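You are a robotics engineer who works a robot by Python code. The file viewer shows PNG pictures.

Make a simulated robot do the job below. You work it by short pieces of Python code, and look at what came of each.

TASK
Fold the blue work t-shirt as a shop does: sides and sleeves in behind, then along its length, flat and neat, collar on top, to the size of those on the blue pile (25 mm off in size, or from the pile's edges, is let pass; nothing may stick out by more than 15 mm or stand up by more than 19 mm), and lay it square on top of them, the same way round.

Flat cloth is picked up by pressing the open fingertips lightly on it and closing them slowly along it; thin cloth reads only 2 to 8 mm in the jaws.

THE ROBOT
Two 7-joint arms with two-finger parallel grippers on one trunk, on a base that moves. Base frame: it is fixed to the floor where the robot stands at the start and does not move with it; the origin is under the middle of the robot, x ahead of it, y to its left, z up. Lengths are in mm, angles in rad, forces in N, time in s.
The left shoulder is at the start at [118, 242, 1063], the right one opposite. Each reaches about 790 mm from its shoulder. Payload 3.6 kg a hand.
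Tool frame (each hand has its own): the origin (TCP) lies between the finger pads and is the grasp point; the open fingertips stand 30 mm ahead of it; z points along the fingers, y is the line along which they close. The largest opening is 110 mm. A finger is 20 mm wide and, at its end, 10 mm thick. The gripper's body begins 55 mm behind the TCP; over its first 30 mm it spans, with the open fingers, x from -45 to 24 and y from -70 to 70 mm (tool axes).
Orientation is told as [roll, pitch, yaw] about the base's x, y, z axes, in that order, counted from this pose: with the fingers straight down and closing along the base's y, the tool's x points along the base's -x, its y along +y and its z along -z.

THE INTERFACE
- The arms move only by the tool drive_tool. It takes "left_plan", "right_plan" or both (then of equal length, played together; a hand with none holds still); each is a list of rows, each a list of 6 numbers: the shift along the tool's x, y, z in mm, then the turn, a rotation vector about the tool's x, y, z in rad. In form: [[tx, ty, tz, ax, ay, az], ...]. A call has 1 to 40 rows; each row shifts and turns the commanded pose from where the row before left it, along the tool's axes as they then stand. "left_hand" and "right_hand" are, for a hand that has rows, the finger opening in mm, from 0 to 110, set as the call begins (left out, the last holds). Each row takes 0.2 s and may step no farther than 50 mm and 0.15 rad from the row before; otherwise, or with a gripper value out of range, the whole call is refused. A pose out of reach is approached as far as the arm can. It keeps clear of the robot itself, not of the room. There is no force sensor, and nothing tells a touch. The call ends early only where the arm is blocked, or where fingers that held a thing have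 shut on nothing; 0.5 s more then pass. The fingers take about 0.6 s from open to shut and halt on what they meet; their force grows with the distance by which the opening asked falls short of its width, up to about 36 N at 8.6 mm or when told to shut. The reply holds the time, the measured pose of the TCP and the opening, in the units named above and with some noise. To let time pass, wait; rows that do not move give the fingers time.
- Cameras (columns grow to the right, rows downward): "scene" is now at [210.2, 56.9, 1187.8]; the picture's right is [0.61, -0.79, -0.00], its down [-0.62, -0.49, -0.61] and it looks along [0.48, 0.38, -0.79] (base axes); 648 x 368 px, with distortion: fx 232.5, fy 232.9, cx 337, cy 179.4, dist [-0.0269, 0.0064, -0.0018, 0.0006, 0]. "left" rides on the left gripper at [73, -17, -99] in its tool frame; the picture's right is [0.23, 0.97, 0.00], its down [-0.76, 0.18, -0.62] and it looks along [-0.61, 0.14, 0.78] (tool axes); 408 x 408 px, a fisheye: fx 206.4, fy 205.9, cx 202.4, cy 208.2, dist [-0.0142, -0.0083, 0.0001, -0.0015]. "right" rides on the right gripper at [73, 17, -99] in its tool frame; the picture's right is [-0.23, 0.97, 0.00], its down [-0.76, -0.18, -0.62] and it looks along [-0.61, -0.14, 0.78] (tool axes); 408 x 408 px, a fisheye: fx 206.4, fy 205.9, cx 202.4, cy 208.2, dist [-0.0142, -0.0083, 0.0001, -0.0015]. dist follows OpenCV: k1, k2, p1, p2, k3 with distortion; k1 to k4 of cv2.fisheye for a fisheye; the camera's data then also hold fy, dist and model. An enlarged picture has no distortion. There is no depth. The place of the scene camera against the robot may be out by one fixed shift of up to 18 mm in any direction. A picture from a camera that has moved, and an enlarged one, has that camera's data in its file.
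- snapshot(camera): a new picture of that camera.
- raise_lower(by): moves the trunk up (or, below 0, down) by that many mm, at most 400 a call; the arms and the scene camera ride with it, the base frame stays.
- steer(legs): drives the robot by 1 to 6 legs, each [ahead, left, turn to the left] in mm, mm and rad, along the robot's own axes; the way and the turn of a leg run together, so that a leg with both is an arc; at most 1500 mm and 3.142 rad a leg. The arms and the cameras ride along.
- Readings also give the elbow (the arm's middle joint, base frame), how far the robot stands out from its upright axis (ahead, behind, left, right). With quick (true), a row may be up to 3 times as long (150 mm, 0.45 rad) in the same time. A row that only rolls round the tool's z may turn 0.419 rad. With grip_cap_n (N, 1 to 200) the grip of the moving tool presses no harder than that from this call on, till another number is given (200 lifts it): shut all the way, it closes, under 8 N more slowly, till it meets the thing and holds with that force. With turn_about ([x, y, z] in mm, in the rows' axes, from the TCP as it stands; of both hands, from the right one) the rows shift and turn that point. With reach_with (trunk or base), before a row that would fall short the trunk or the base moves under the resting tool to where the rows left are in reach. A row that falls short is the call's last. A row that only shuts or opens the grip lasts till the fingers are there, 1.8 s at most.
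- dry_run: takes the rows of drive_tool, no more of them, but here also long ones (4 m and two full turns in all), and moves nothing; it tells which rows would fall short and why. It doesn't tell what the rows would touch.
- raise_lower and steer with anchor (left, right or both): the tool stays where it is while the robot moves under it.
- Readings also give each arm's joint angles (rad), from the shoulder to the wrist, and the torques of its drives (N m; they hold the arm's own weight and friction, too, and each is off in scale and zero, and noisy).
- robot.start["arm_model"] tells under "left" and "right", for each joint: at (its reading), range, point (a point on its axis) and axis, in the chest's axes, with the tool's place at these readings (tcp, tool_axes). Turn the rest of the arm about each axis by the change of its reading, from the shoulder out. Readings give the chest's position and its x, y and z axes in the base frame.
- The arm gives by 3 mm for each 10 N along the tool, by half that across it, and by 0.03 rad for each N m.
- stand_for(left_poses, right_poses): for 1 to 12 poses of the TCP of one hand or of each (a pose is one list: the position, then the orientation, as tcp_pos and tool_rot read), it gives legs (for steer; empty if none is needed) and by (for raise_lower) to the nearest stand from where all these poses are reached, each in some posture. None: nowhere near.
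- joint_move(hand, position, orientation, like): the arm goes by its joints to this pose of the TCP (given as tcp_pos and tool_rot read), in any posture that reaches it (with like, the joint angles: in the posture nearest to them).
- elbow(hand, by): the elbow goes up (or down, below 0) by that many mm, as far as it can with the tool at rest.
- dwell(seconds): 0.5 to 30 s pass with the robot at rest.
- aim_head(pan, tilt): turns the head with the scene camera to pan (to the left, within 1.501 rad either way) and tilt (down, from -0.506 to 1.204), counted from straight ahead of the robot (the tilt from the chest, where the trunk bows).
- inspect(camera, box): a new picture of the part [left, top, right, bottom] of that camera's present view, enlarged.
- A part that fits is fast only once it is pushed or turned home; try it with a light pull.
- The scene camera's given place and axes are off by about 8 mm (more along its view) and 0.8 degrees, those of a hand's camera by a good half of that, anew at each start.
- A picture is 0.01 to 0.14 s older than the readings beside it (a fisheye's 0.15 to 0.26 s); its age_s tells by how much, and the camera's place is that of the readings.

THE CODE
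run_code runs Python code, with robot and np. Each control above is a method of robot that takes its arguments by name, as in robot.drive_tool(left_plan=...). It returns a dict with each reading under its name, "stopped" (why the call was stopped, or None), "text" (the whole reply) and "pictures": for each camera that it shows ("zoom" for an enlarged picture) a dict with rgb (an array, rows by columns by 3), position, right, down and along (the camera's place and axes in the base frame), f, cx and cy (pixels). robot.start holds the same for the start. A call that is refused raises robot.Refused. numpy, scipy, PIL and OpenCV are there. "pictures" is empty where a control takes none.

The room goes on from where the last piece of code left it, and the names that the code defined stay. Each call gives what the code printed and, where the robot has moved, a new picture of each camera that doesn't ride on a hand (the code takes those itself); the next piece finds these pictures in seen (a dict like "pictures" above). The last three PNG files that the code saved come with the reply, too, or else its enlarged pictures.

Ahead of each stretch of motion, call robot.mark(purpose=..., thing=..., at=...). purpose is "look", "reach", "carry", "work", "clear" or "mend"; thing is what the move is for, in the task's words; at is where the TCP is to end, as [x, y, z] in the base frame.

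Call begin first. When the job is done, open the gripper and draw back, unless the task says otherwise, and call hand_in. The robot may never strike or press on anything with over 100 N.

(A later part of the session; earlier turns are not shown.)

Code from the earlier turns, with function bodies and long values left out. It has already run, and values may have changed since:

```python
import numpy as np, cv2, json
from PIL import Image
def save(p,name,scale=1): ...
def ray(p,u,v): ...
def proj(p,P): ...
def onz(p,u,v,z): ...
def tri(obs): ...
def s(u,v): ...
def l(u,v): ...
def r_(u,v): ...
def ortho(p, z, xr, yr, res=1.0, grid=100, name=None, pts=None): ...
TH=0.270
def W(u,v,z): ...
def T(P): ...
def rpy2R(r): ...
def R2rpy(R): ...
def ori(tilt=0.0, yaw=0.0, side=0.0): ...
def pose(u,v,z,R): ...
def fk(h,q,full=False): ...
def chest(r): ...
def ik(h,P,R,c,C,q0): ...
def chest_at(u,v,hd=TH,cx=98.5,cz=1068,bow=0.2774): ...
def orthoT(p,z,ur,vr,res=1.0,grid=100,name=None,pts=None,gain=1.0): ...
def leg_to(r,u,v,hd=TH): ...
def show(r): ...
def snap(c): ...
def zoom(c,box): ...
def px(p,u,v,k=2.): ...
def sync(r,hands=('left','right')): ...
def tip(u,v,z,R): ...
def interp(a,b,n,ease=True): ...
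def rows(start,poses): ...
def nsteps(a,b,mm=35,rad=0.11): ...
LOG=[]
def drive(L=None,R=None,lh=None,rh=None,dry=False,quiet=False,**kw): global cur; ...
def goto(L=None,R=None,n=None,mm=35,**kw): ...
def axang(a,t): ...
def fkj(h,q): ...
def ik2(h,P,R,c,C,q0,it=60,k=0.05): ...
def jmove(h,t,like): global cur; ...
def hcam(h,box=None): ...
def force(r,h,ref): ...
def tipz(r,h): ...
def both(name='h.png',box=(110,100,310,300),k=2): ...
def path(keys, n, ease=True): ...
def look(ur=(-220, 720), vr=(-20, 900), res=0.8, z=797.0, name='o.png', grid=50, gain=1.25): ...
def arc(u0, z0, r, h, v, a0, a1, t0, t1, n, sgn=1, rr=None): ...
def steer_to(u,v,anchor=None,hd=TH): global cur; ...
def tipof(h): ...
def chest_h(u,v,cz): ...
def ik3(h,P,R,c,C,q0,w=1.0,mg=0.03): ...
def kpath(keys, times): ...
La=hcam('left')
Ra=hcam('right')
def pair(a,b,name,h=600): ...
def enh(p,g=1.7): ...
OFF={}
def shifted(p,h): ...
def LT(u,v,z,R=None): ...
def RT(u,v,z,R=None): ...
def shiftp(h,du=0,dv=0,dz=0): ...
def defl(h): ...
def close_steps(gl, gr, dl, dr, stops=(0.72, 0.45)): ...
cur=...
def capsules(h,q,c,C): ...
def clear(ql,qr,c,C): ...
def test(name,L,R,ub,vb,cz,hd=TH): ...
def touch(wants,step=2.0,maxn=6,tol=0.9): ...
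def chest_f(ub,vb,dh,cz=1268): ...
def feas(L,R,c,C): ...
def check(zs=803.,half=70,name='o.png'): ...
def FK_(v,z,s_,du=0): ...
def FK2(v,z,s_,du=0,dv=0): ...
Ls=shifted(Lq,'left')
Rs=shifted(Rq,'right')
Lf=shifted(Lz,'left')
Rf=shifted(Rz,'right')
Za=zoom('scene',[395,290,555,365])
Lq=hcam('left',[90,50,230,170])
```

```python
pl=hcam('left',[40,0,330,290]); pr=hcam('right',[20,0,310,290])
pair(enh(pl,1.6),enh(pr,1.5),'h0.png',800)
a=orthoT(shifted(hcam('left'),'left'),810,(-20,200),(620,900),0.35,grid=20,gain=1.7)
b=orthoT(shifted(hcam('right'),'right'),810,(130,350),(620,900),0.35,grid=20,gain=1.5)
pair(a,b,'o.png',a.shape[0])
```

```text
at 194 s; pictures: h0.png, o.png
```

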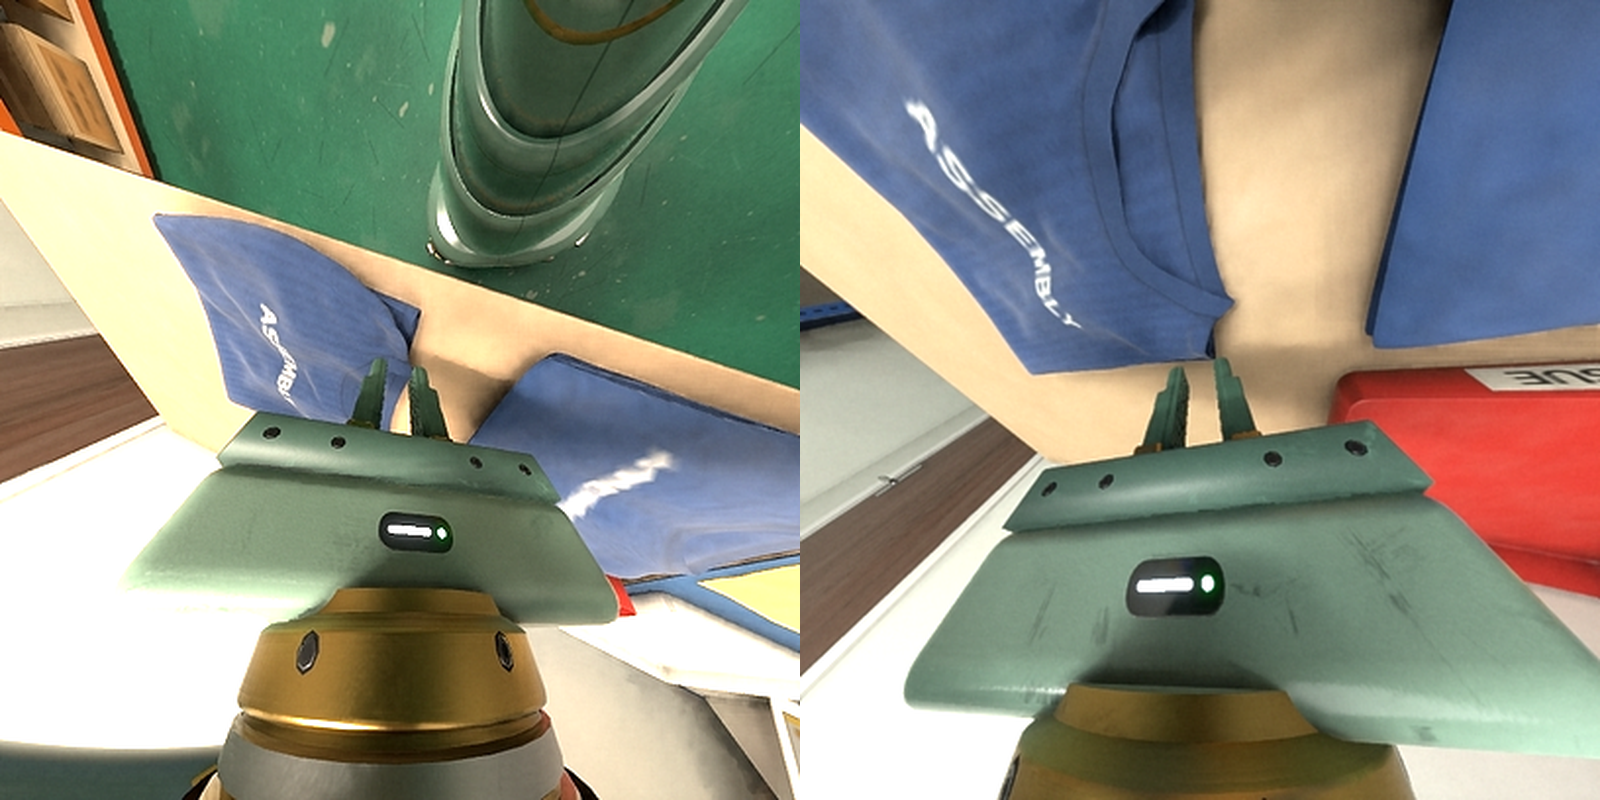

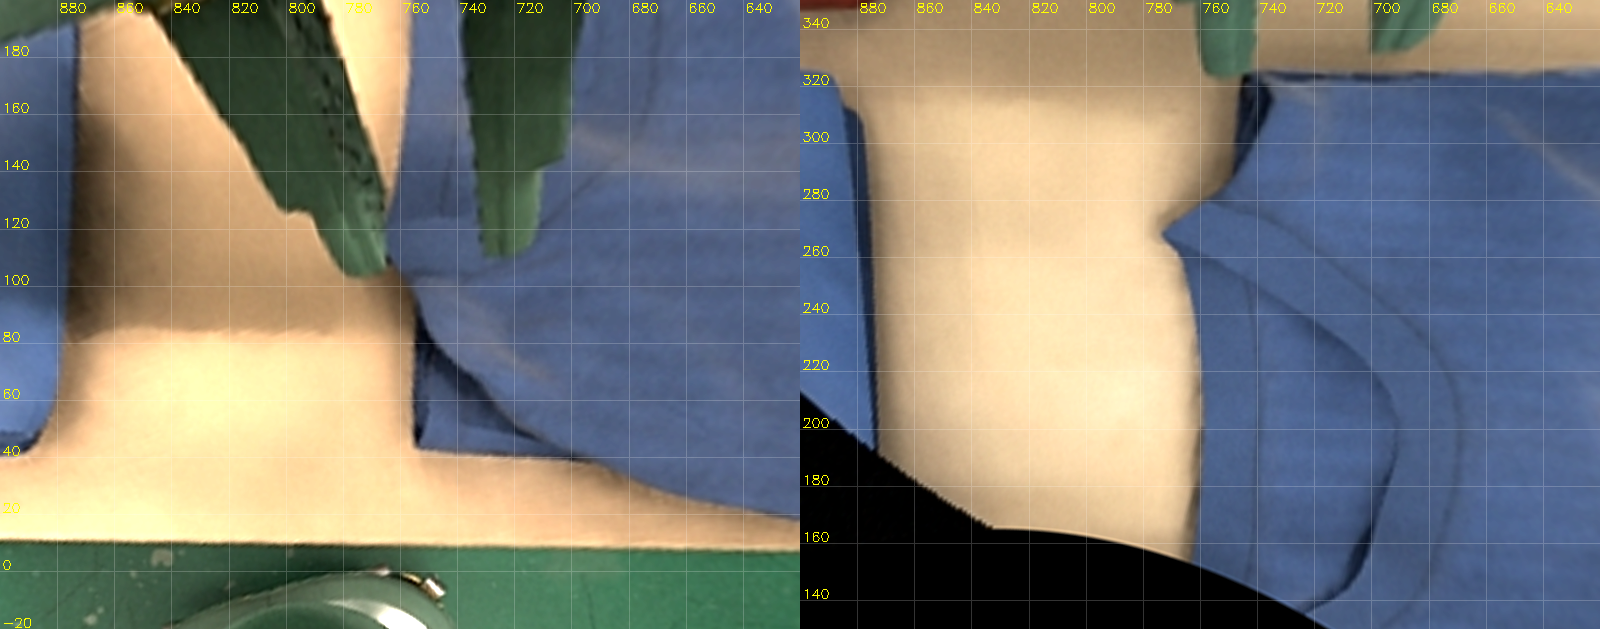

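```python
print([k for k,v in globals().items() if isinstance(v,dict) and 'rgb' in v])
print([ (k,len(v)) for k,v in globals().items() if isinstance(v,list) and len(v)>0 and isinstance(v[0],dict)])
def avgzoom(c,box,n=6):
    ps=[zoom(c,box) if c=='scene' else hcam(c,box) for i in range(n)]
    p=dict(ps[0]); p['rgb']=np.mean([q['rgb'].astype(float) for q in ps],0).astype(np.uint8); return p
Zs=avgzoom('scene',[380,200,570,368])
im=orthoT(Zs,812,(-20,360),(400,800),0.4,grid=0)
g=im.astype(float).mean(2); m=(im[...,2]>im[...,0]+15)
lo,hi=np.percentile(g[m],[1,99]); 
Image.fromarray(np.clip((g-lo)/(hi-lo)*255,0,255).astype(np.uint8)).save('o.png')
pl=avgzoom('left',[85,65,205,165]); save(dict(pl,rgb=np.clip(pl['rgb'].astype(float)*2.0,0,255).astype(np.uint8)),'h0.png',2)
print(T(Zs['position']),T(pl['position']),T(hcam('right')['position']))
save(dict(Zs,rgb=np.clip(Zs['rgb'].astype(float)*1.7,0,255).astype(np.uint8)),'s.png',2)
```

```text
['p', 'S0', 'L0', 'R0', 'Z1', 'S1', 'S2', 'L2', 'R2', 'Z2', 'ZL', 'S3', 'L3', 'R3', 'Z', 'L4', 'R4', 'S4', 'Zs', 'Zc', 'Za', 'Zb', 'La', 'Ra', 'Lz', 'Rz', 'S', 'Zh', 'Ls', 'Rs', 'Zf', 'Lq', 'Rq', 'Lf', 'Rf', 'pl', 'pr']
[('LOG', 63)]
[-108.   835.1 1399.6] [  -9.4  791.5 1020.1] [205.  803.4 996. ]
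at 194 s; pictures: o.png, h0.png, s.png
```

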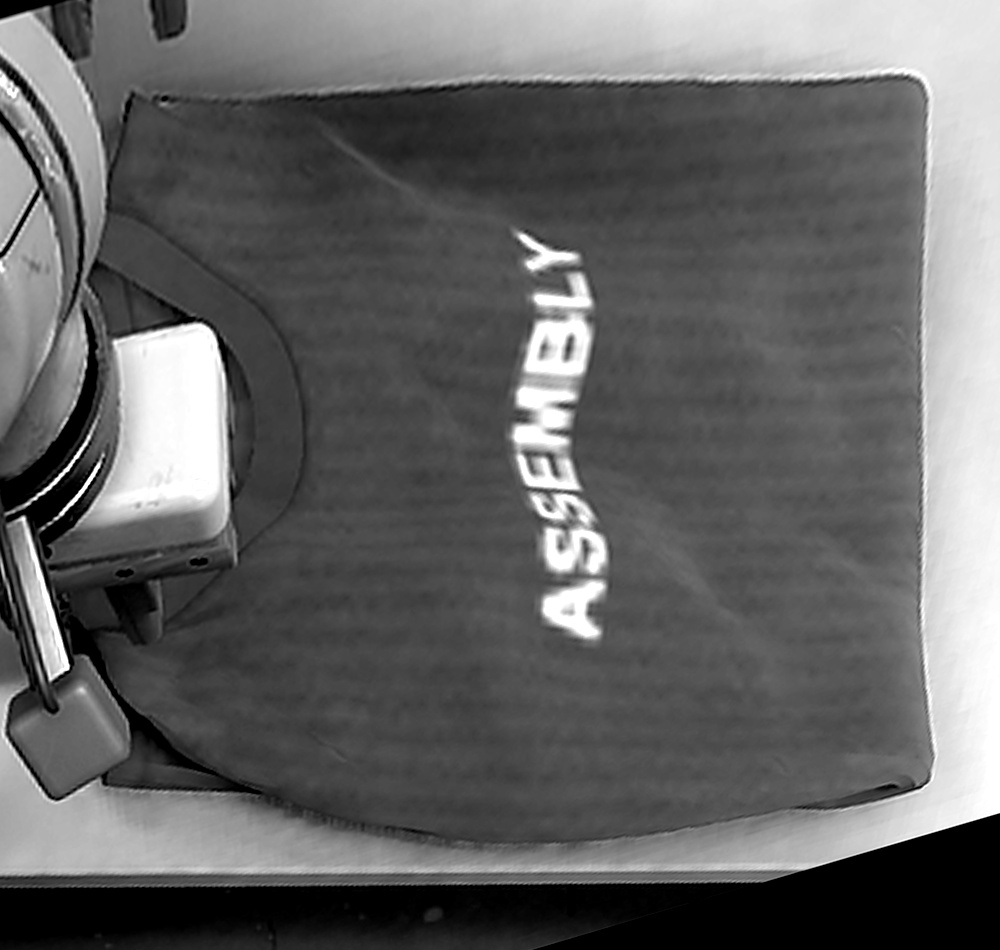

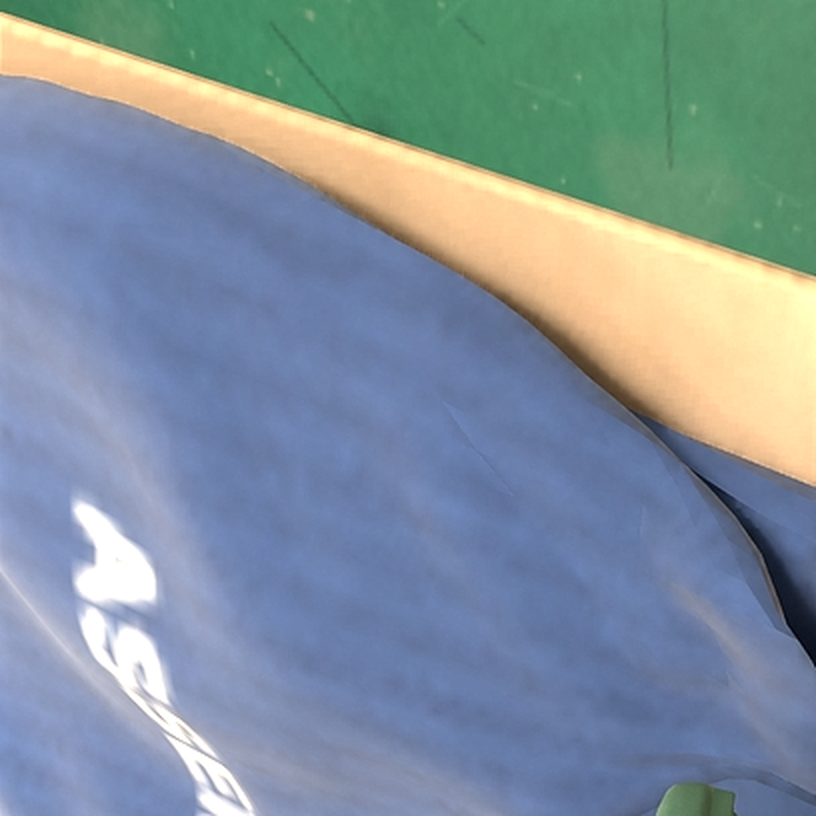

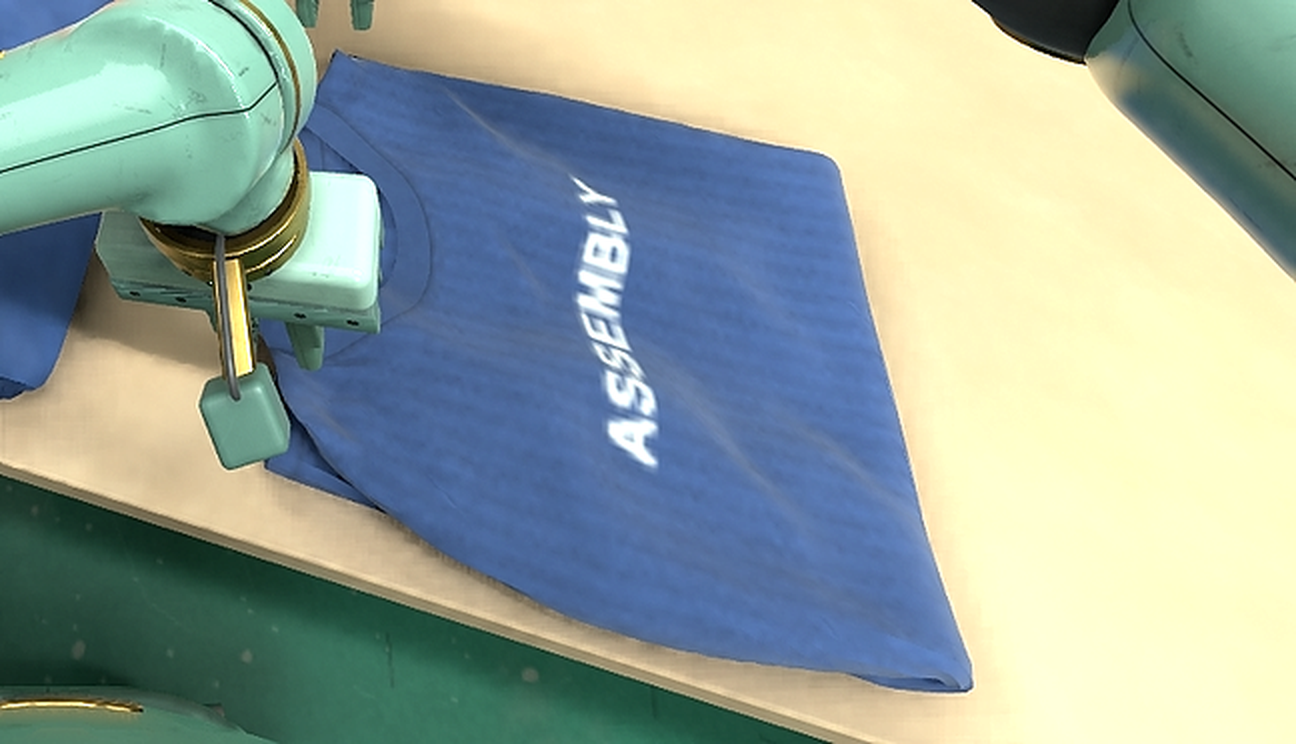

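```python
ims=[]
for k in ['Zc','Za','Zb','Zh','Zf','Z']:
    p_=globals()[k]; print(k,T(p_['position']).round(0),p_['rgb'].shape)
    im=orthoT(p_,803,(-20,420),(0,900),1.2,grid=100,gain=1.5); cv2.putText(im,k,(600,40),0,1,(255,0,0),2); ims.append(im)
Image.fromarray(np.vstack([np.hstack(ims[0:2]),np.hstack(ims[2:4]),np.hstack(ims[4:6])])).save('o.png')
for k in ['La','Ra','Lz','Rz','Ls','Rs','Lq','Rq','Lf','Rf']: print(k,T(globals()[k]['position']).round(0),globals()[k]['rgb'].shape)
print(list(seen.keys()))
```

```text
Zc [ -66.  510. 1400.] (372, 648, 3)
Za [-108.  835. 1400.] (372, 648, 3)
Zb [-106.  277. 1399.] (372, 648, 3)
Zh [ -66.  510. 1400.] (372, 648, 3)
Zf [-108.  835. 1400.] (372, 648, 3)
Z [-108.  835. 1400.] (372, 648, 3)
La [ 163.  723. 1032.] (408, 408, 3)
Ra [ 230.  265. 1022.] (408, 408, 3)
Lz [  -9.  792. 1020.] (408, 408, 3)
Rz [205. 803. 996.] (408, 408, 3)
Ls [   3.  786. 1018.] (408, 408, 3)
Rs [227. 808. 998.] (408, 408, 3)
Lq [  -9.  792. 1020.] (408, 408, 3)
Rq [205. 803. 996.] (408, 408, 3)
Lf [   3.  786. 1018.] (408, 408, 3)
Rf [227. 808. 998.] (408, 408, 3)
['scene']
at 194 s; pictures: o.png
```

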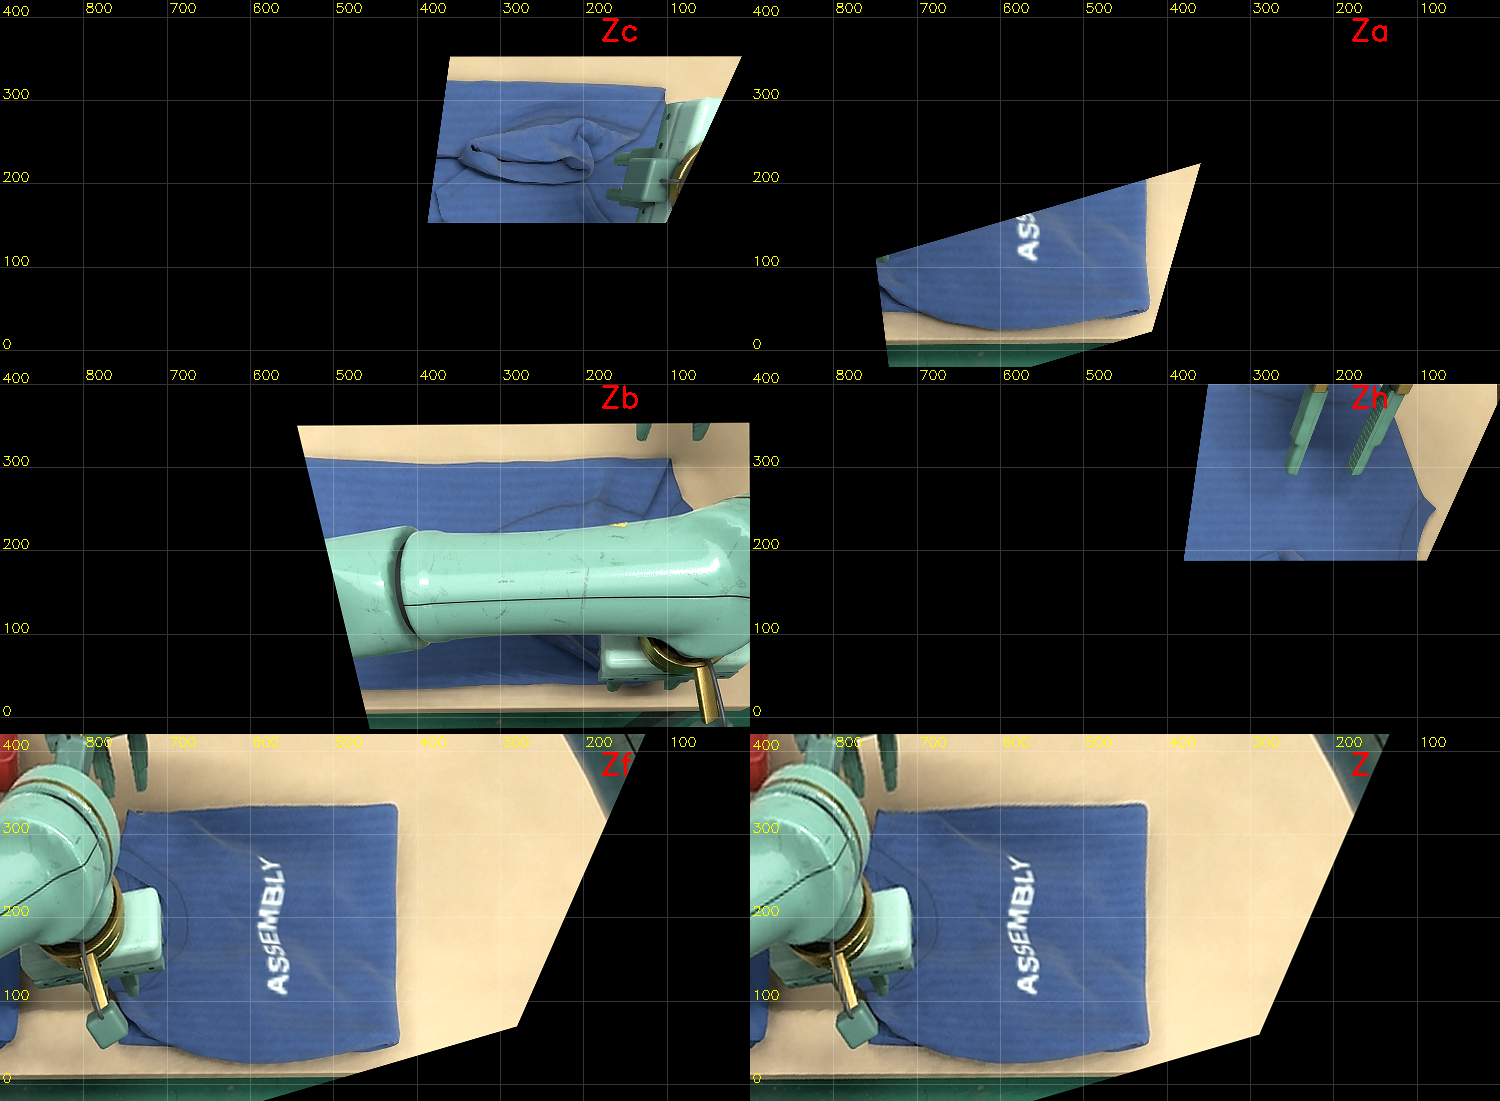

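```python
print(LOG[-1].keys())
for i,a in enumerate(LOG):
    o=[]
    for h in('left','right'):
        R=rpy2R(a[h+'_tool_rot']); t=T(np.array(a[h+'_tcp_pos'])+30*R[:,2])-np.array(OFF[h]); o.append(f"{t.round(0)} r{np.round(np.array(a[h+'_tool_rot'])-[0,0,TH],1)} g{a[h+'_finger_gap']:.1f}")
    print(i,round(a.get('time',a.get('t',0)),1),*o)
```

```text
dict_keys(['stopped', 'text', 'time_s', 'left_tcp_pos', 'left_tool_rot', 'left_finger_gap', 'left_joint angles', 'left_joint torques', 'left_elbow', 'right_tcp_pos', 'right_tool_rot', 'right_finger_gap', 'right_joint angles', 'right_joint torques', 'right_elbow', "left joints allow a turn about the tool's z of", "right joints allow a turn about the tool's z of", 'trunk travel left (down, up)', 'robot x, y, heading', 'stands out', 'chest position', 'chest axes', 'head pan, tilt'])
0 0 [124. 741. 802.] r[ 0.  0. -0.] g50.2 [ 24. 255. 806.] r[0. 0. 0.] g50.2
1 0 [125. 741. 801.] r[ 0.  0. -0.] g50.2 [ 24. 255. 802.] r[ 0. -0.  0.] g50.2
2 0 [125. 741. 800.] r[ 0. -0. -0.] g50.2 [ 24. 254. 801.] r[ 0. -0.  0.] g50.2
3 0 [125. 741. 800.] r[ 0. -0. -0.] g50.2 [ 24. 254. 800.] r[ 0. -0.  0.] g50.2
4 0 [125. 741. 801.] r[ 0.  0. -0.] g50.2 [ 24. 254. 800.] r[ 0. -0.  0.] g50.2
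5 0 [125. 736. 801.] r[ 0. -0. -0.] g40.3 [ 24. 254. 800.] r[ 0. -0.  0.] g40.3
6 0 [125. 731. 801.] r[ 0. -0. -0.] g30.7 [ 25. 255. 800.] r[ 0. -0.  0.] g30.6
7 0 [125. 726. 801.] r[ 0. -0. -0.] g17.9 [ 25. 255. 800.] r[0. 0. 0.] g17.8
8 0 [125. 719. 801.] r[ 0. -0. -0.] g4.2 [ 25. 255. 800.] r[ 0. -0.  0.] g3.7
9 0 [-57. 718. 819.] r[-0.  0. -0.] g4.2 [-156.  255.  820.] r[0. 0. 0.] g3.7
10 0 [ 57. 718. 880.] r[-0.   0.6 -0. ] g4.2 [ 83. 254. 965.] r[ 0.   0.6 -0. ] g3.7
11 0 [ 91. 718. 818.] r[ 0.   0.9 -0. ] g4.2 [179. 254. 822.] r[0.  0.9 0. ] g3.7
12 0 [ 64. 727. 838.] r[0.  1.1 0. ] g4.2 [148. 254. 844.] r[-0.  1. -0.] g3.7
13 0 [ 78. 729. 831.] r[0.  1.1 0. ] g4.2 [171. 255. 836.] r[ 0.  1. -0.] g3.7
14 0 [ 78. 729. 832.] r[0.  1.1 0. ] g54.6 [171. 254. 836.] r[-0.  1. -0.] g55.0
15 0 [163. 735. 878.] r[ 0.   0.6 -0. ] g54.6 [248. 254. 883.] r[0.  0.5 0. ] g55.0
16 0 [ 39. 720. 806.] r[ 0. -0.  0.] g31.5 [108. 252. 807.] r[-0.  0.  0.] g50.1
17 0 [175. 756. 830.] r[-0.  0.  0.] g31.7 [305. 249. 830.] r[ 0. -0.  0.] g50.1
18 0 [174. 756. 830.] r[-0.  0.  0.] g31.7 [137. 139. 803.] r[ 0.  -0.   0.1] g14.1
19 0 [174. 756. 830.] r[-0.  0.  0.] g31.7 [ 63. 146. 804.] r[-0.  -0.  -0.1] g14.1
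20 0 [350. 742. 875.] r[-0.  -0.  -1.6] g37.6 [350. 225. 876.] r[-0.  -0.   1.6] g42.1
21 0 [396. 742. 825.] r[ 0.   0.  -1.6] g37.6 [490. 229. 825.] r[0.  0.  1.6] g42.1
22 0 [397. 742. 801.] r[ 0.   0.  -1.6] g37.4 [490. 227. 800.] r[-0.   0.   1.6] g42.1
23 0 [397. 742. 801.] r[ 0.   0.  -1.6] g37.4 [490. 227. 800.] r[-0.   0.   1.6] g42.1
24 0 [391. 742. 801.] r[ 0.   0.  -1.6] g27.4 [483. 228. 800.] r[-0.   0.   1.6] g29.3
25 0 [387. 742. 801.] r[ 0.   0.  -1.6] g17.3 [478. 227. 800.] r[0.  0.  1.6] g16.6
26 0 [380. 742. 801.] r[ 0.  -0.  -1.6] g4.2 [470. 227. 800.] r[0.  0.  1.6] g2.6
27 0 [321. 745. 846.] r[ 0.4 -0.  -1.6] g4.0 [326. 225. 927.] r[-0.4  0.   1.6] g2.6
28 0 [273. 748. 819.] r[ 0.8 -0.  -1.6] g3.8 [198. 223. 828.] r[-0.8 -0.   1.6] g2.6
29 0 [273. 748. 819.] r[ 0.8 -0.  -1.6] g19.8 [198. 223. 827.] r[-0.8 -0.   1.6] g20.5
30 0 [235. 746. 886.] r[ 0.5 -0.  -1.6] g19.8 [165. 215. 897.] r[-0.4 -0.   1.6] g20.5
31 0 [290. 747. 809.] r[-0.  0. -0.] g13.9 [292. 249. 817.] r[0. 0. 0.] g44.5
32 0 [244. 749. 809.] r[-0.  0. -0.] g13.9 [232. 249. 817.] r[ 0.  0. -0.] g44.5
33 0 [204. 746. 847.] r[-0.  0. -0.] g13.9 [173. 251. 817.] r[ 0.  0. -0.] g44.5
34 0 [205. 746. 846.] r[-0.  0. -0.] g13.9 [158. 213. 818.] r[ 0.  0. -0.] g44.5
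35 0 [205. 746. 846.] r[-0.  0. -0.] g13.9 [199. 151. 886.] r[ 0.  0. -0.] g44.5
36 0 [132. 203. 815.] r[-0.  -0.5 -1.6] g0.0 [224. 159. 810.] r[ 0.  -0.5  1.6] g13.4
37 0 [132. 203. 811.] r[ 0.  -0.5 -1.6] g0.0 [225. 159. 806.] r[ 0.  -0.5  1.6] g13.4
38 0 [132. 203. 810.] r[ 0.  -0.5 -1.6] g0.0 [225. 159. 805.] r[-0.  -0.5  1.6] g13.4
39 0 [131. 211. 810.] r[ 0.  -0.5 -1.6] g0.0 [253. 163. 805.] r[ 0.  -0.5  1.6] g13.4
40 0 [131. 220. 810.] r[ 0.  -0.5 -1.6] g0.0 [282. 165. 805.] r[ 0.  -0.5  1.6] g13.4
41 0 [115. 146. 806.] r[ 0.  -0.5 -1.6] g0.0 [283. 165. 805.] r[ 0.  -0.5  1.6] g13.4
42 0 [115. 146. 804.] r[ 0.  -0.5 -1.6] g0.0 [283. 165. 805.] r[ 0.  -0.5  1.6] g13.4
43 0 [115. 146. 803.] r[ 0.  -0.5 -1.6] g0.0 [283. 165. 805.] r[ 0.  -0.5  1.6] g13.4
44 0 [ 88. 148. 803.] r[ 0.  -0.5 -1.6] g0.0 [283. 165. 805.] r[ 0.  -0.5  1.6] g13.4
45 0 [ 64. 150. 803.] r[ 0.  -0.5 -1.6] g0.0 [283. 165. 805.] r[ 0.  -0.5  1.6] g13.4
46 0 [ 20. 150. 891.] r[0. 0. 0.] g46.4 [280. 124. 890.] r[-0.  0.  0.] g46.4
47 0 [ 68. 119. 830.] r[ 0.1 -0.  -0. ] g43.4 [286. 121. 830.] r[0. 0. 0.] g43.4
48 0 [ 68. 118. 802.] r[ 0.1 -0.  -0. ] g43.4 [286. 121. 801.] r[0. 0. 0.] g43.4
49 0 [ 67. 118. 801.] r[ 0.1 -0.  -0. ] g43.4 [286. 121. 801.] r[0. 0. 0.] g43.4
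50 0 [ 67. 118. 800.] r[ 0.1 -0.  -0. ] g43.5 [286. 121. 801.] r[0. 0. 0.] g43.4
51 0 [ 67. 123. 800.] r[ 0.1 -0.  -0. ] g33.4 [286. 126. 801.] r[ 0.1 -0.  -0. ] g32.6
52 0 [ 67. 128. 800.] r[ 0.1 -0.  -0. ] g21.4 [286. 132. 801.] r[ 0.1 -0.  -0. ] g20.2
53 0 [ 67. 136. 801.] r[ 0.1  0.  -0. ] g4.0 [285. 140. 801.] r[ 0.  0. -0.] g7.0
54 0 [  67.  306. 1038.] r[-0.2 -0.   0. ] g3.4 [ 286.  304. 1037.] r[-0.2  0.  -0. ] g6.7
55 0 [  70.  425. 1071.] r[-0.4  0.   0. ] g3.4 [ 288.  424. 1071.] r[-0.4 -0.   0. ] g6.7
56 0 [  73.  530. 1026.] r[-0.4  0.  -0. ] g3.4 [ 291.  524. 1027.] r[-0.4  0.  -0. ] g6.7
57 0 [  72.  526. 1084.] r[-0.4 -0.  -0. ] g3.4 [ 290.  520. 1084.] r[-0.4 -0.  -0. ] g6.7
58 0 [ 77. 663. 914.] r[-0.6  0.   0. ] g3.4 [295. 657. 913.] r[-0.6 -0.  -0. ] g6.6
59 0 [ 78. 713. 831.] r[-0.8 -0.  -0. ] g3.4 [295. 707. 830.] r[-0.8  0.   0. ] g6.6
60 0 [ 79. 717. 826.] r[-0.8 -0.  -0. ] g3.5 [296. 711. 826.] r[-0.8  0.   0. ] g6.6
61 0 [ 79. 717. 826.] r[-0.8 -0.  -0. ] g20.5 [297. 711. 826.] r[-0.8  0.   0. ] g21.4
62 0 [ 79. 763. 887.] r[-0.3  0.   0. ] g20.5 [297. 757. 886.] r[-0.3  0.   0. ] g21.4
at 194 s; pictures: none, as the robot has not moved
```

```python
def grid_(ps,name,g=1.6,k=1.6,nc=3):
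    ims=[cv2.resize(np.clip(p_['rgb'].astype(float)*g,0,255).astype(np.uint8),(int(408*k),int(408*k)),interpolation=cv2.INTER_CUBIC) for p_ in ps]
    while len(ims)%nc: ims.append(np.zeros_like(ims[0]))
    Image.fromarray(np.vstack([np.hstack(ims[i:i+nc]) for i in range(0,len(ims),nc)])).save(name)
grid_([La,Ra,Ls,Rs,Lf,Rf],'h0.png',k=1.3)
ims=[]
for k in ['S0','Z1','S1','S2','Z2','S3','S4','S']:
    p_=globals()[k]
    im=orthoT(p_,800,(-220,720),(0,1300),3,grid=100,gain=1.4); cv2.putText(im,k,(300,60),0,1,(255,0,0),2); ims.append(im)
Image.fromarray(np.vstack([np.hstack(ims[0:4]),np.hstack(ims[4:8])])).save('o.png')
```

```text
at 194 s; pictures: h0.png, o.png
```

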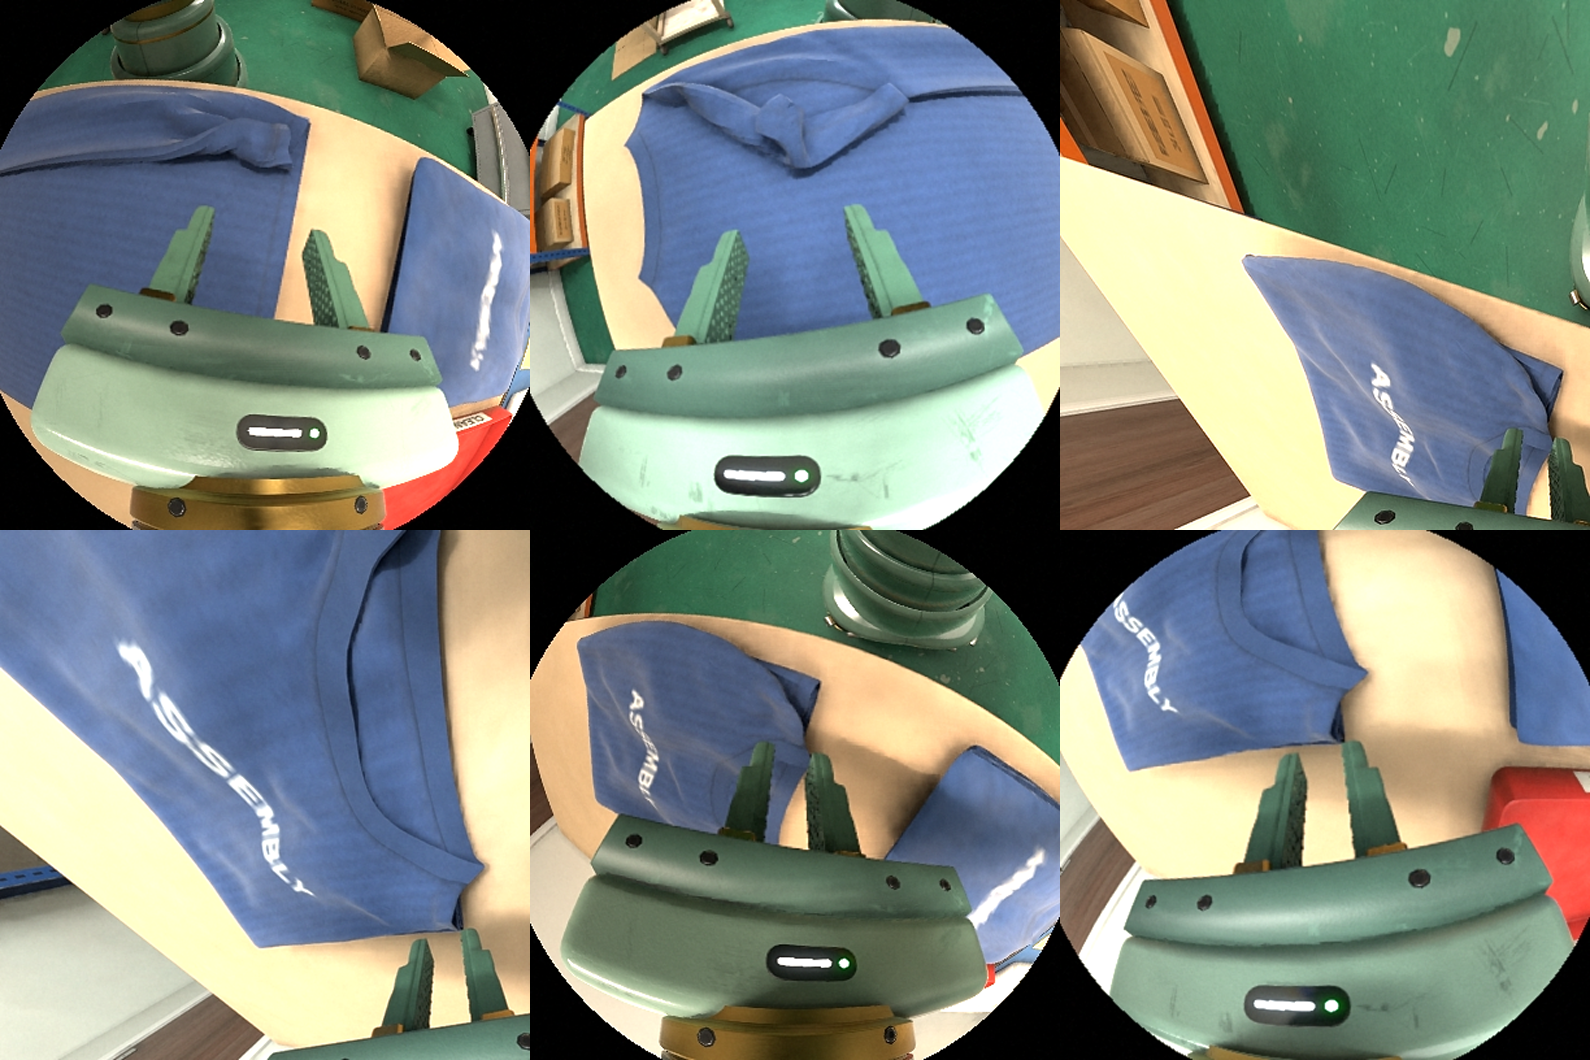

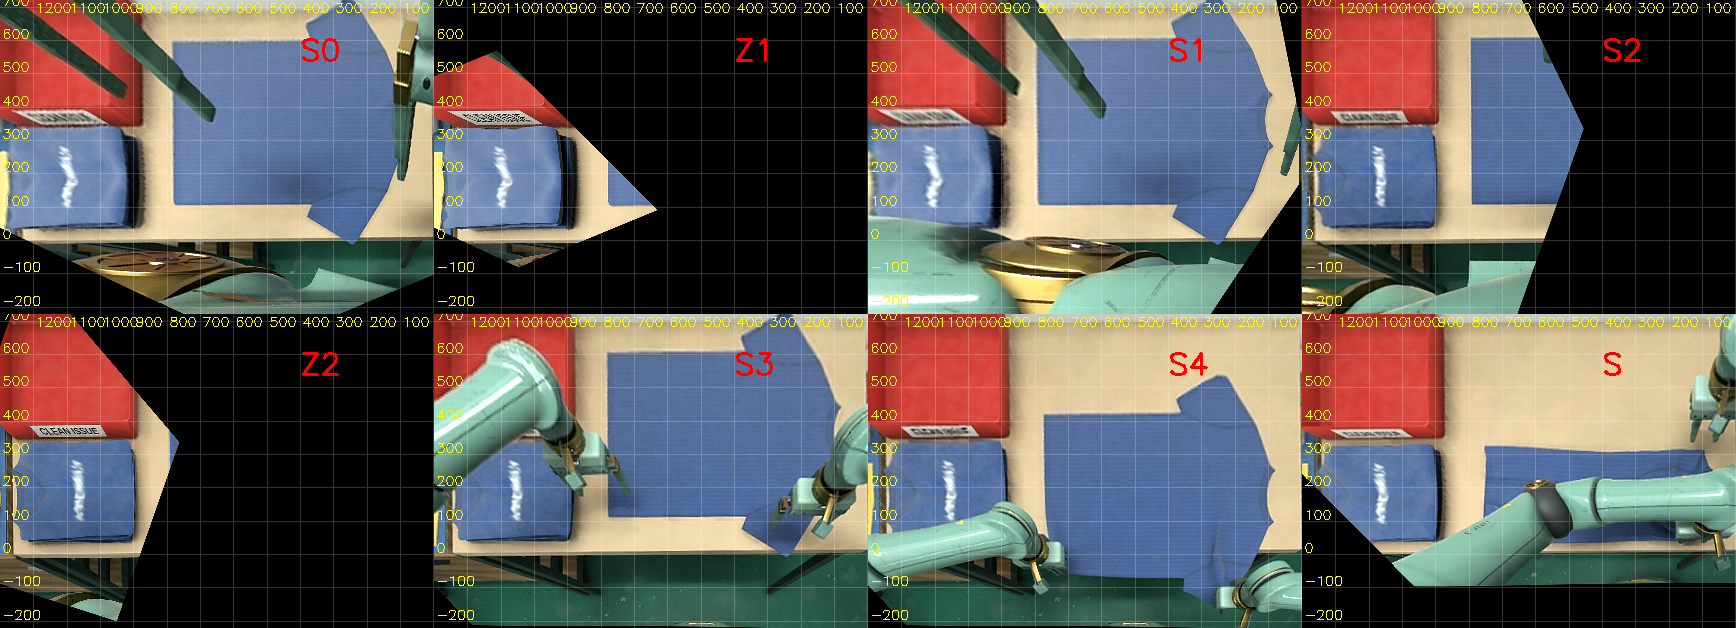

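```python
def OK2(v,z,s_,du=0): return LT(88+du,v+2,z,ori(0,0,s_)),RT(298+du,v-2,z,ori(0,0,s_))
keys=[('pinch',712,808,0),('a',670,900,-0.1),('b',600,1010,-0.2),('b0',560,1045,-0.3),('c',500,1065,-0.3),('d',430,1070,-0.3),('d2',430,1070,0.3),('d0',430,1070,0.0),('e',360,1065,0.2),('f',300,1040,0.3),('g',220,960,0.5),('h',165,835,0.7)]
for dh in (0.285,0,-0.3):
    print('dh',dh)
    for nm,v,z,s_ in keys:
        ok=[vb for vb in range(int(v)-400,int(v)+400,40) if feas(*OK2(v,z,s_),*chest_f(-262,vb,dh))]
        print(' ',nm,v,z,s_,(min(ok),max(ok),len(ok)) if ok else None)
print(cur['stands out'],cur['trunk travel left (down, up)'])
```

```text
dh 0.285
  pinch 712 808 0 (632, 752, 4)
  a 670 900 -0.1 (550, 750, 6)
  b 600 1010 -0.2 (480, 720, 7)
  b0 560 1045 -0.3 (440, 680, 7)
  c 500 1065 -0.3 (380, 620, 7)
  d 430 1070 -0.3 (310, 550, 7)
  d2 430 1070 0.3 (190, 430, 7)
  d0 430 1070 0.0 (270, 470, 6)
  e 360 1065 0.2 (120, 360, 7)
  f 300 1040 0.3 (60, 300, 7)
  g 220 960 0.5 (-60, 180, 7)
  h 165 835 0.7 (-75, 85, 5)
dh 0
  pinch 712 808 0 (752, 872, 4)
  a 670 900 -0.1 (670, 830, 5)
  b 600 1010 -0.2 (560, 800, 7)
  b0 560 1045 -0.3 (560, 760, 6)
  c 500 1065 -0.3 (500, 700, 6)
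  d 430 1070 -0.3 (430, 630, 6)
  d2 430 1070 0.3 (310, 510, 6)
  d0 430 1070 0.0 (350, 590, 7)
  e 360 1065 0.2 (240, 480, 7)
  f 300 1040 0.3 (180, 380, 6)
  g 220 960 0.5 (60, 260, 6)
  h 165 835 0.7 (85, 165, 3)
dh -0.3
  pinch 712 808 0 None
  a 670 900 -0.1 (870, 950, 3)
  b 600 1010 -0.2 (720, 920, 6)
  b0 560 1045 -0.3 (720, 880, 5)
  c 500 1065 -0.3 (660, 820, 5)
  d 430 1070 -0.3 (590, 750, 5)
  d2 430 1070 0.3 (470, 630, 5)
  d0 430 1070 0.0 (510, 670, 5)
  e 360 1065 0.2 (400, 560, 5)
  f 300 1040 0.3 (340, 500, 5)
  g 220 960 0.5 (260, 380, 4)
  h 165 835 0.7 None
[570.0, 320.0, 300.0, 410.0] [-382.0, 381.0]
at 194 s; pictures: none, as the robot has not moved
```

```python
print([ (vb,feas(tipof('left'),tipof('right'),*chest_f(-258,vb,0.285)), feas(*OK2(712,808,0),*chest_f(-258,vb,0.285)),feas(*OK2(560,1045,-0.3),*chest_f(-258,vb,0.285))) for vb in (640,660,680)])
robot.mark(purpose='mend',thing='blue work t-shirt: reach the shoulders to open the length fold and re-lay the near side',at=list(tip(*OK2(712,808,0)[0])[0]))
steer_to(-258,665,anchor='both',hd=TH+0.285)
l,r=OK2(712,842,0)
a=goto(tip(*l),tip(*r),n=4,dry=True)
```

```text
[(640, False, True, True), (660, True, True, True), (680, True, True, True)]
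t 197.6 stop None base [-256.5  668.4] 0.281 chest [-226.3  676.4 1269. ] bow 0.085
  left tcp [ 66.5 778.5 917.1] tip [ 66.5 769.6 888.5] rot [-0.302 -0.002 -0.003] gap 20.5 q [ 0.76  0.38 -1.13  1.94  1.6  -1.93  1.62] tq [7.87, -1.71, 6.64, 4.07, 0.14, 0.28, -0.04]
  right tcp [274.3 762.4 913. ] tip [274.2 753.4 884.4] rot [-0.302  0.002  0.001] gap 21.4 q [ 1.32 -0.07 -1.57  0.73  1.84 -1.98  1.78] tq [20.53, -2.05, 3.35, 2.04, -0.21, -0.14, 0.13]
every row is in reach
at 198 s; pictures: scene
```

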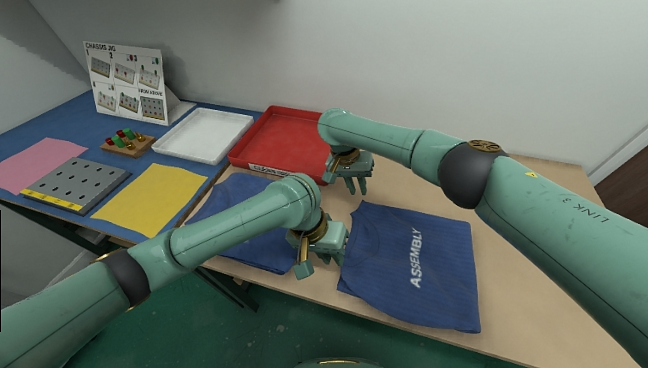

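```python
Zn=avgzoom('scene',[320,190,510,345])
print(T(Zn['position']))
ims=[orthoT(q,815,(-20,360),(400,800),0.5,grid=20,gain=1.7) for q in (Zs,Zn)]
pair(ims[0],ims[1],'o.png',ims[0].shape[0])
# height by matching text between the two scene views
from scipy.ndimage import gaussian_filter
def patch(p_,u,v,z,hu=12,hv=28): 
    im=orthoT(p_,z,(u-hu,u+hu),(v-hv,v+hv),0.5,grid=0).astype(float).mean(2); return (im-im.mean())/im.std()
for u in range(110,270,15):
    zs=np.arange(795,850,1.); c=[(patch(Zs,u,575,z)*patch(Zn,u,575,z)).mean() for z in zs]; print(u,zs[np.argmax(c)],round(max(c),2),end=' | ')
# table reference: edge of the table / hem corner
save(dict(Zn,rgb=np.clip(Zn['rgb'].astype(float)*1.7,0,255).astype(np.uint8)),'s.png',2)
```

```text
[-115.   708.7 1400.1]
110 833.0 0.95 | 125 835.0 0.94 | 140 831.0 0.86 | 155 823.0 0.78 | 170 817.0 0.86 | 185 813.0 0.91 | 200 817.0 0.93 | 215 827.0 0.95 | 230 827.0 0.88 | 245 828.0 0.82 | 260 831.0 0.9 |
at 198 s; pictures: o.png, s.png
```

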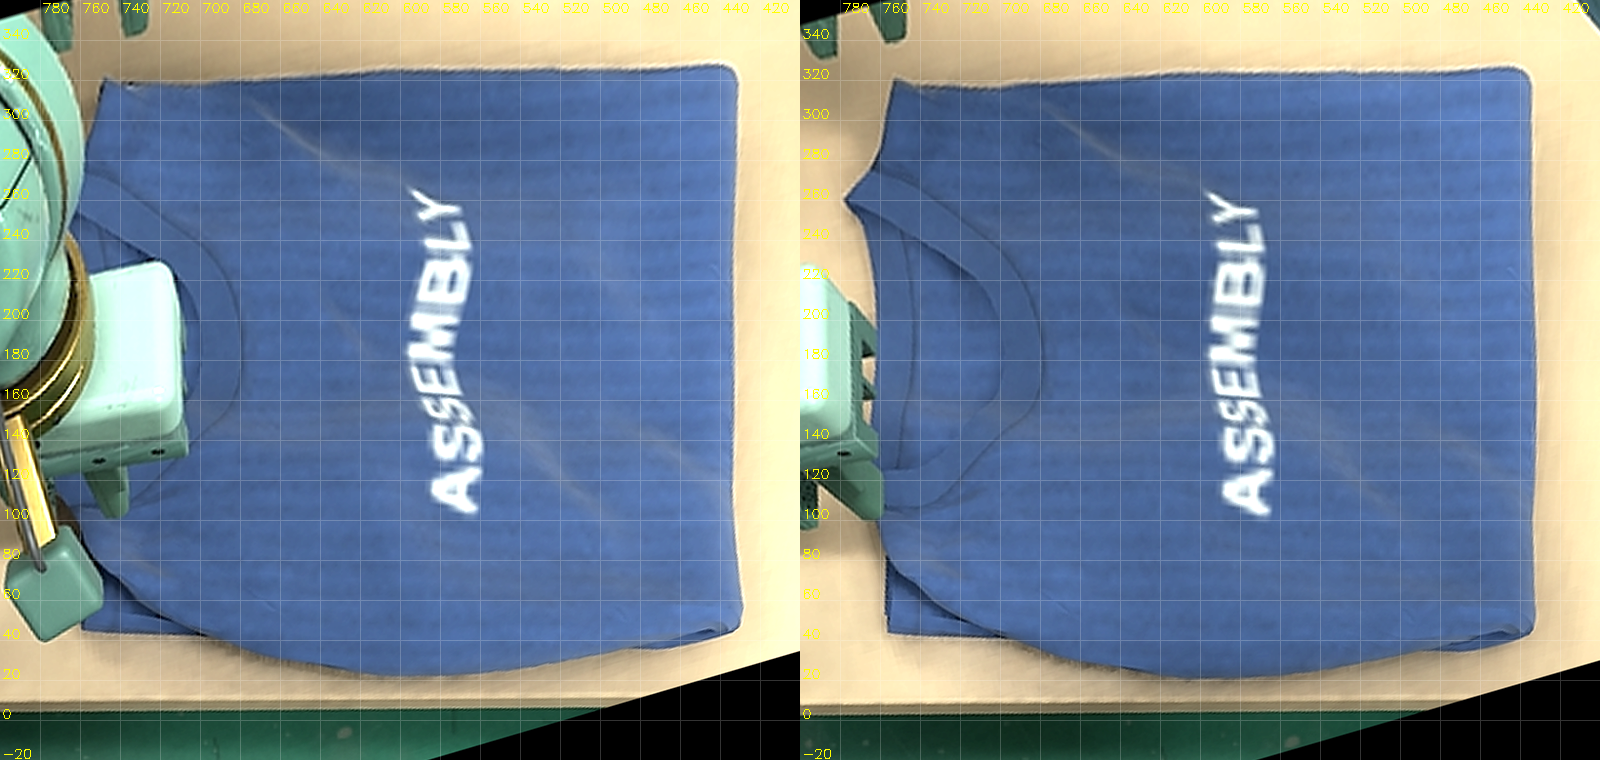

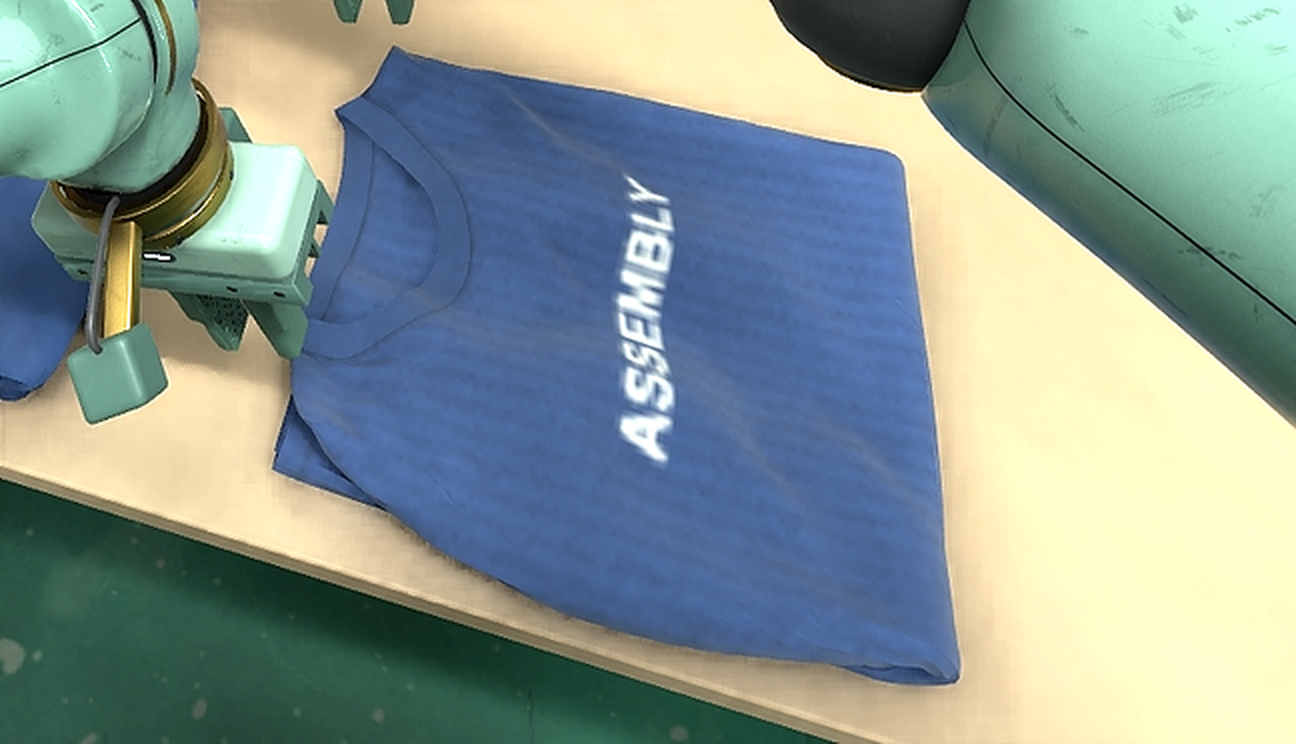

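```python
robot.mark(purpose='mend',thing='blue work t-shirt: take the top half by its shoulders',at=list(tip(*OK2(712,808,0)[0])[0]))
k1=OK2(716,850,-0.05); k2=OK2(713,811,0)
L=kpath([tipof('left'),k1[0],k2[0]],[0,3,6]); R=kpath([tipof('right'),k1[1],k2[1]],[0,3,6])
drive(L,R,lh=44,rh=44)
print(defl('left'),defl('right'))
check(808,60); both('h0.png')
```

```text
t 199.3 stop None base [-256.5  668.4] 0.281 chest [-226.6  676.3 1269.1] bow 0.084
  left tcp [ 75.2 720.4 843.8] tip [ 75.2 720.5 813.8] rot [ 0.002 -0.002 -0.001] gap 44.5 q [ 0.8   0.08 -1.39  1.59  1.39 -2.02  1.78] tq [7.8, -5.77, 6.44, 3.84, -0.06, 0.07, -0.06]
  right tcp [275.4 706.2 839.6] tip [275.5 706.2 809.6] rot [-0.    -0.002 -0.003] gap 43.5 q [ 1.14  0.28 -1.48  1.09  1.6  -1.55  1.59] tq [17.86, 0.37, 4.06, 3.01, -0.14, 0.09, 0.15]
0.3000000000000682 0.6000000000000227
at 199 s; pictures: scene, o.png, h0.png
```

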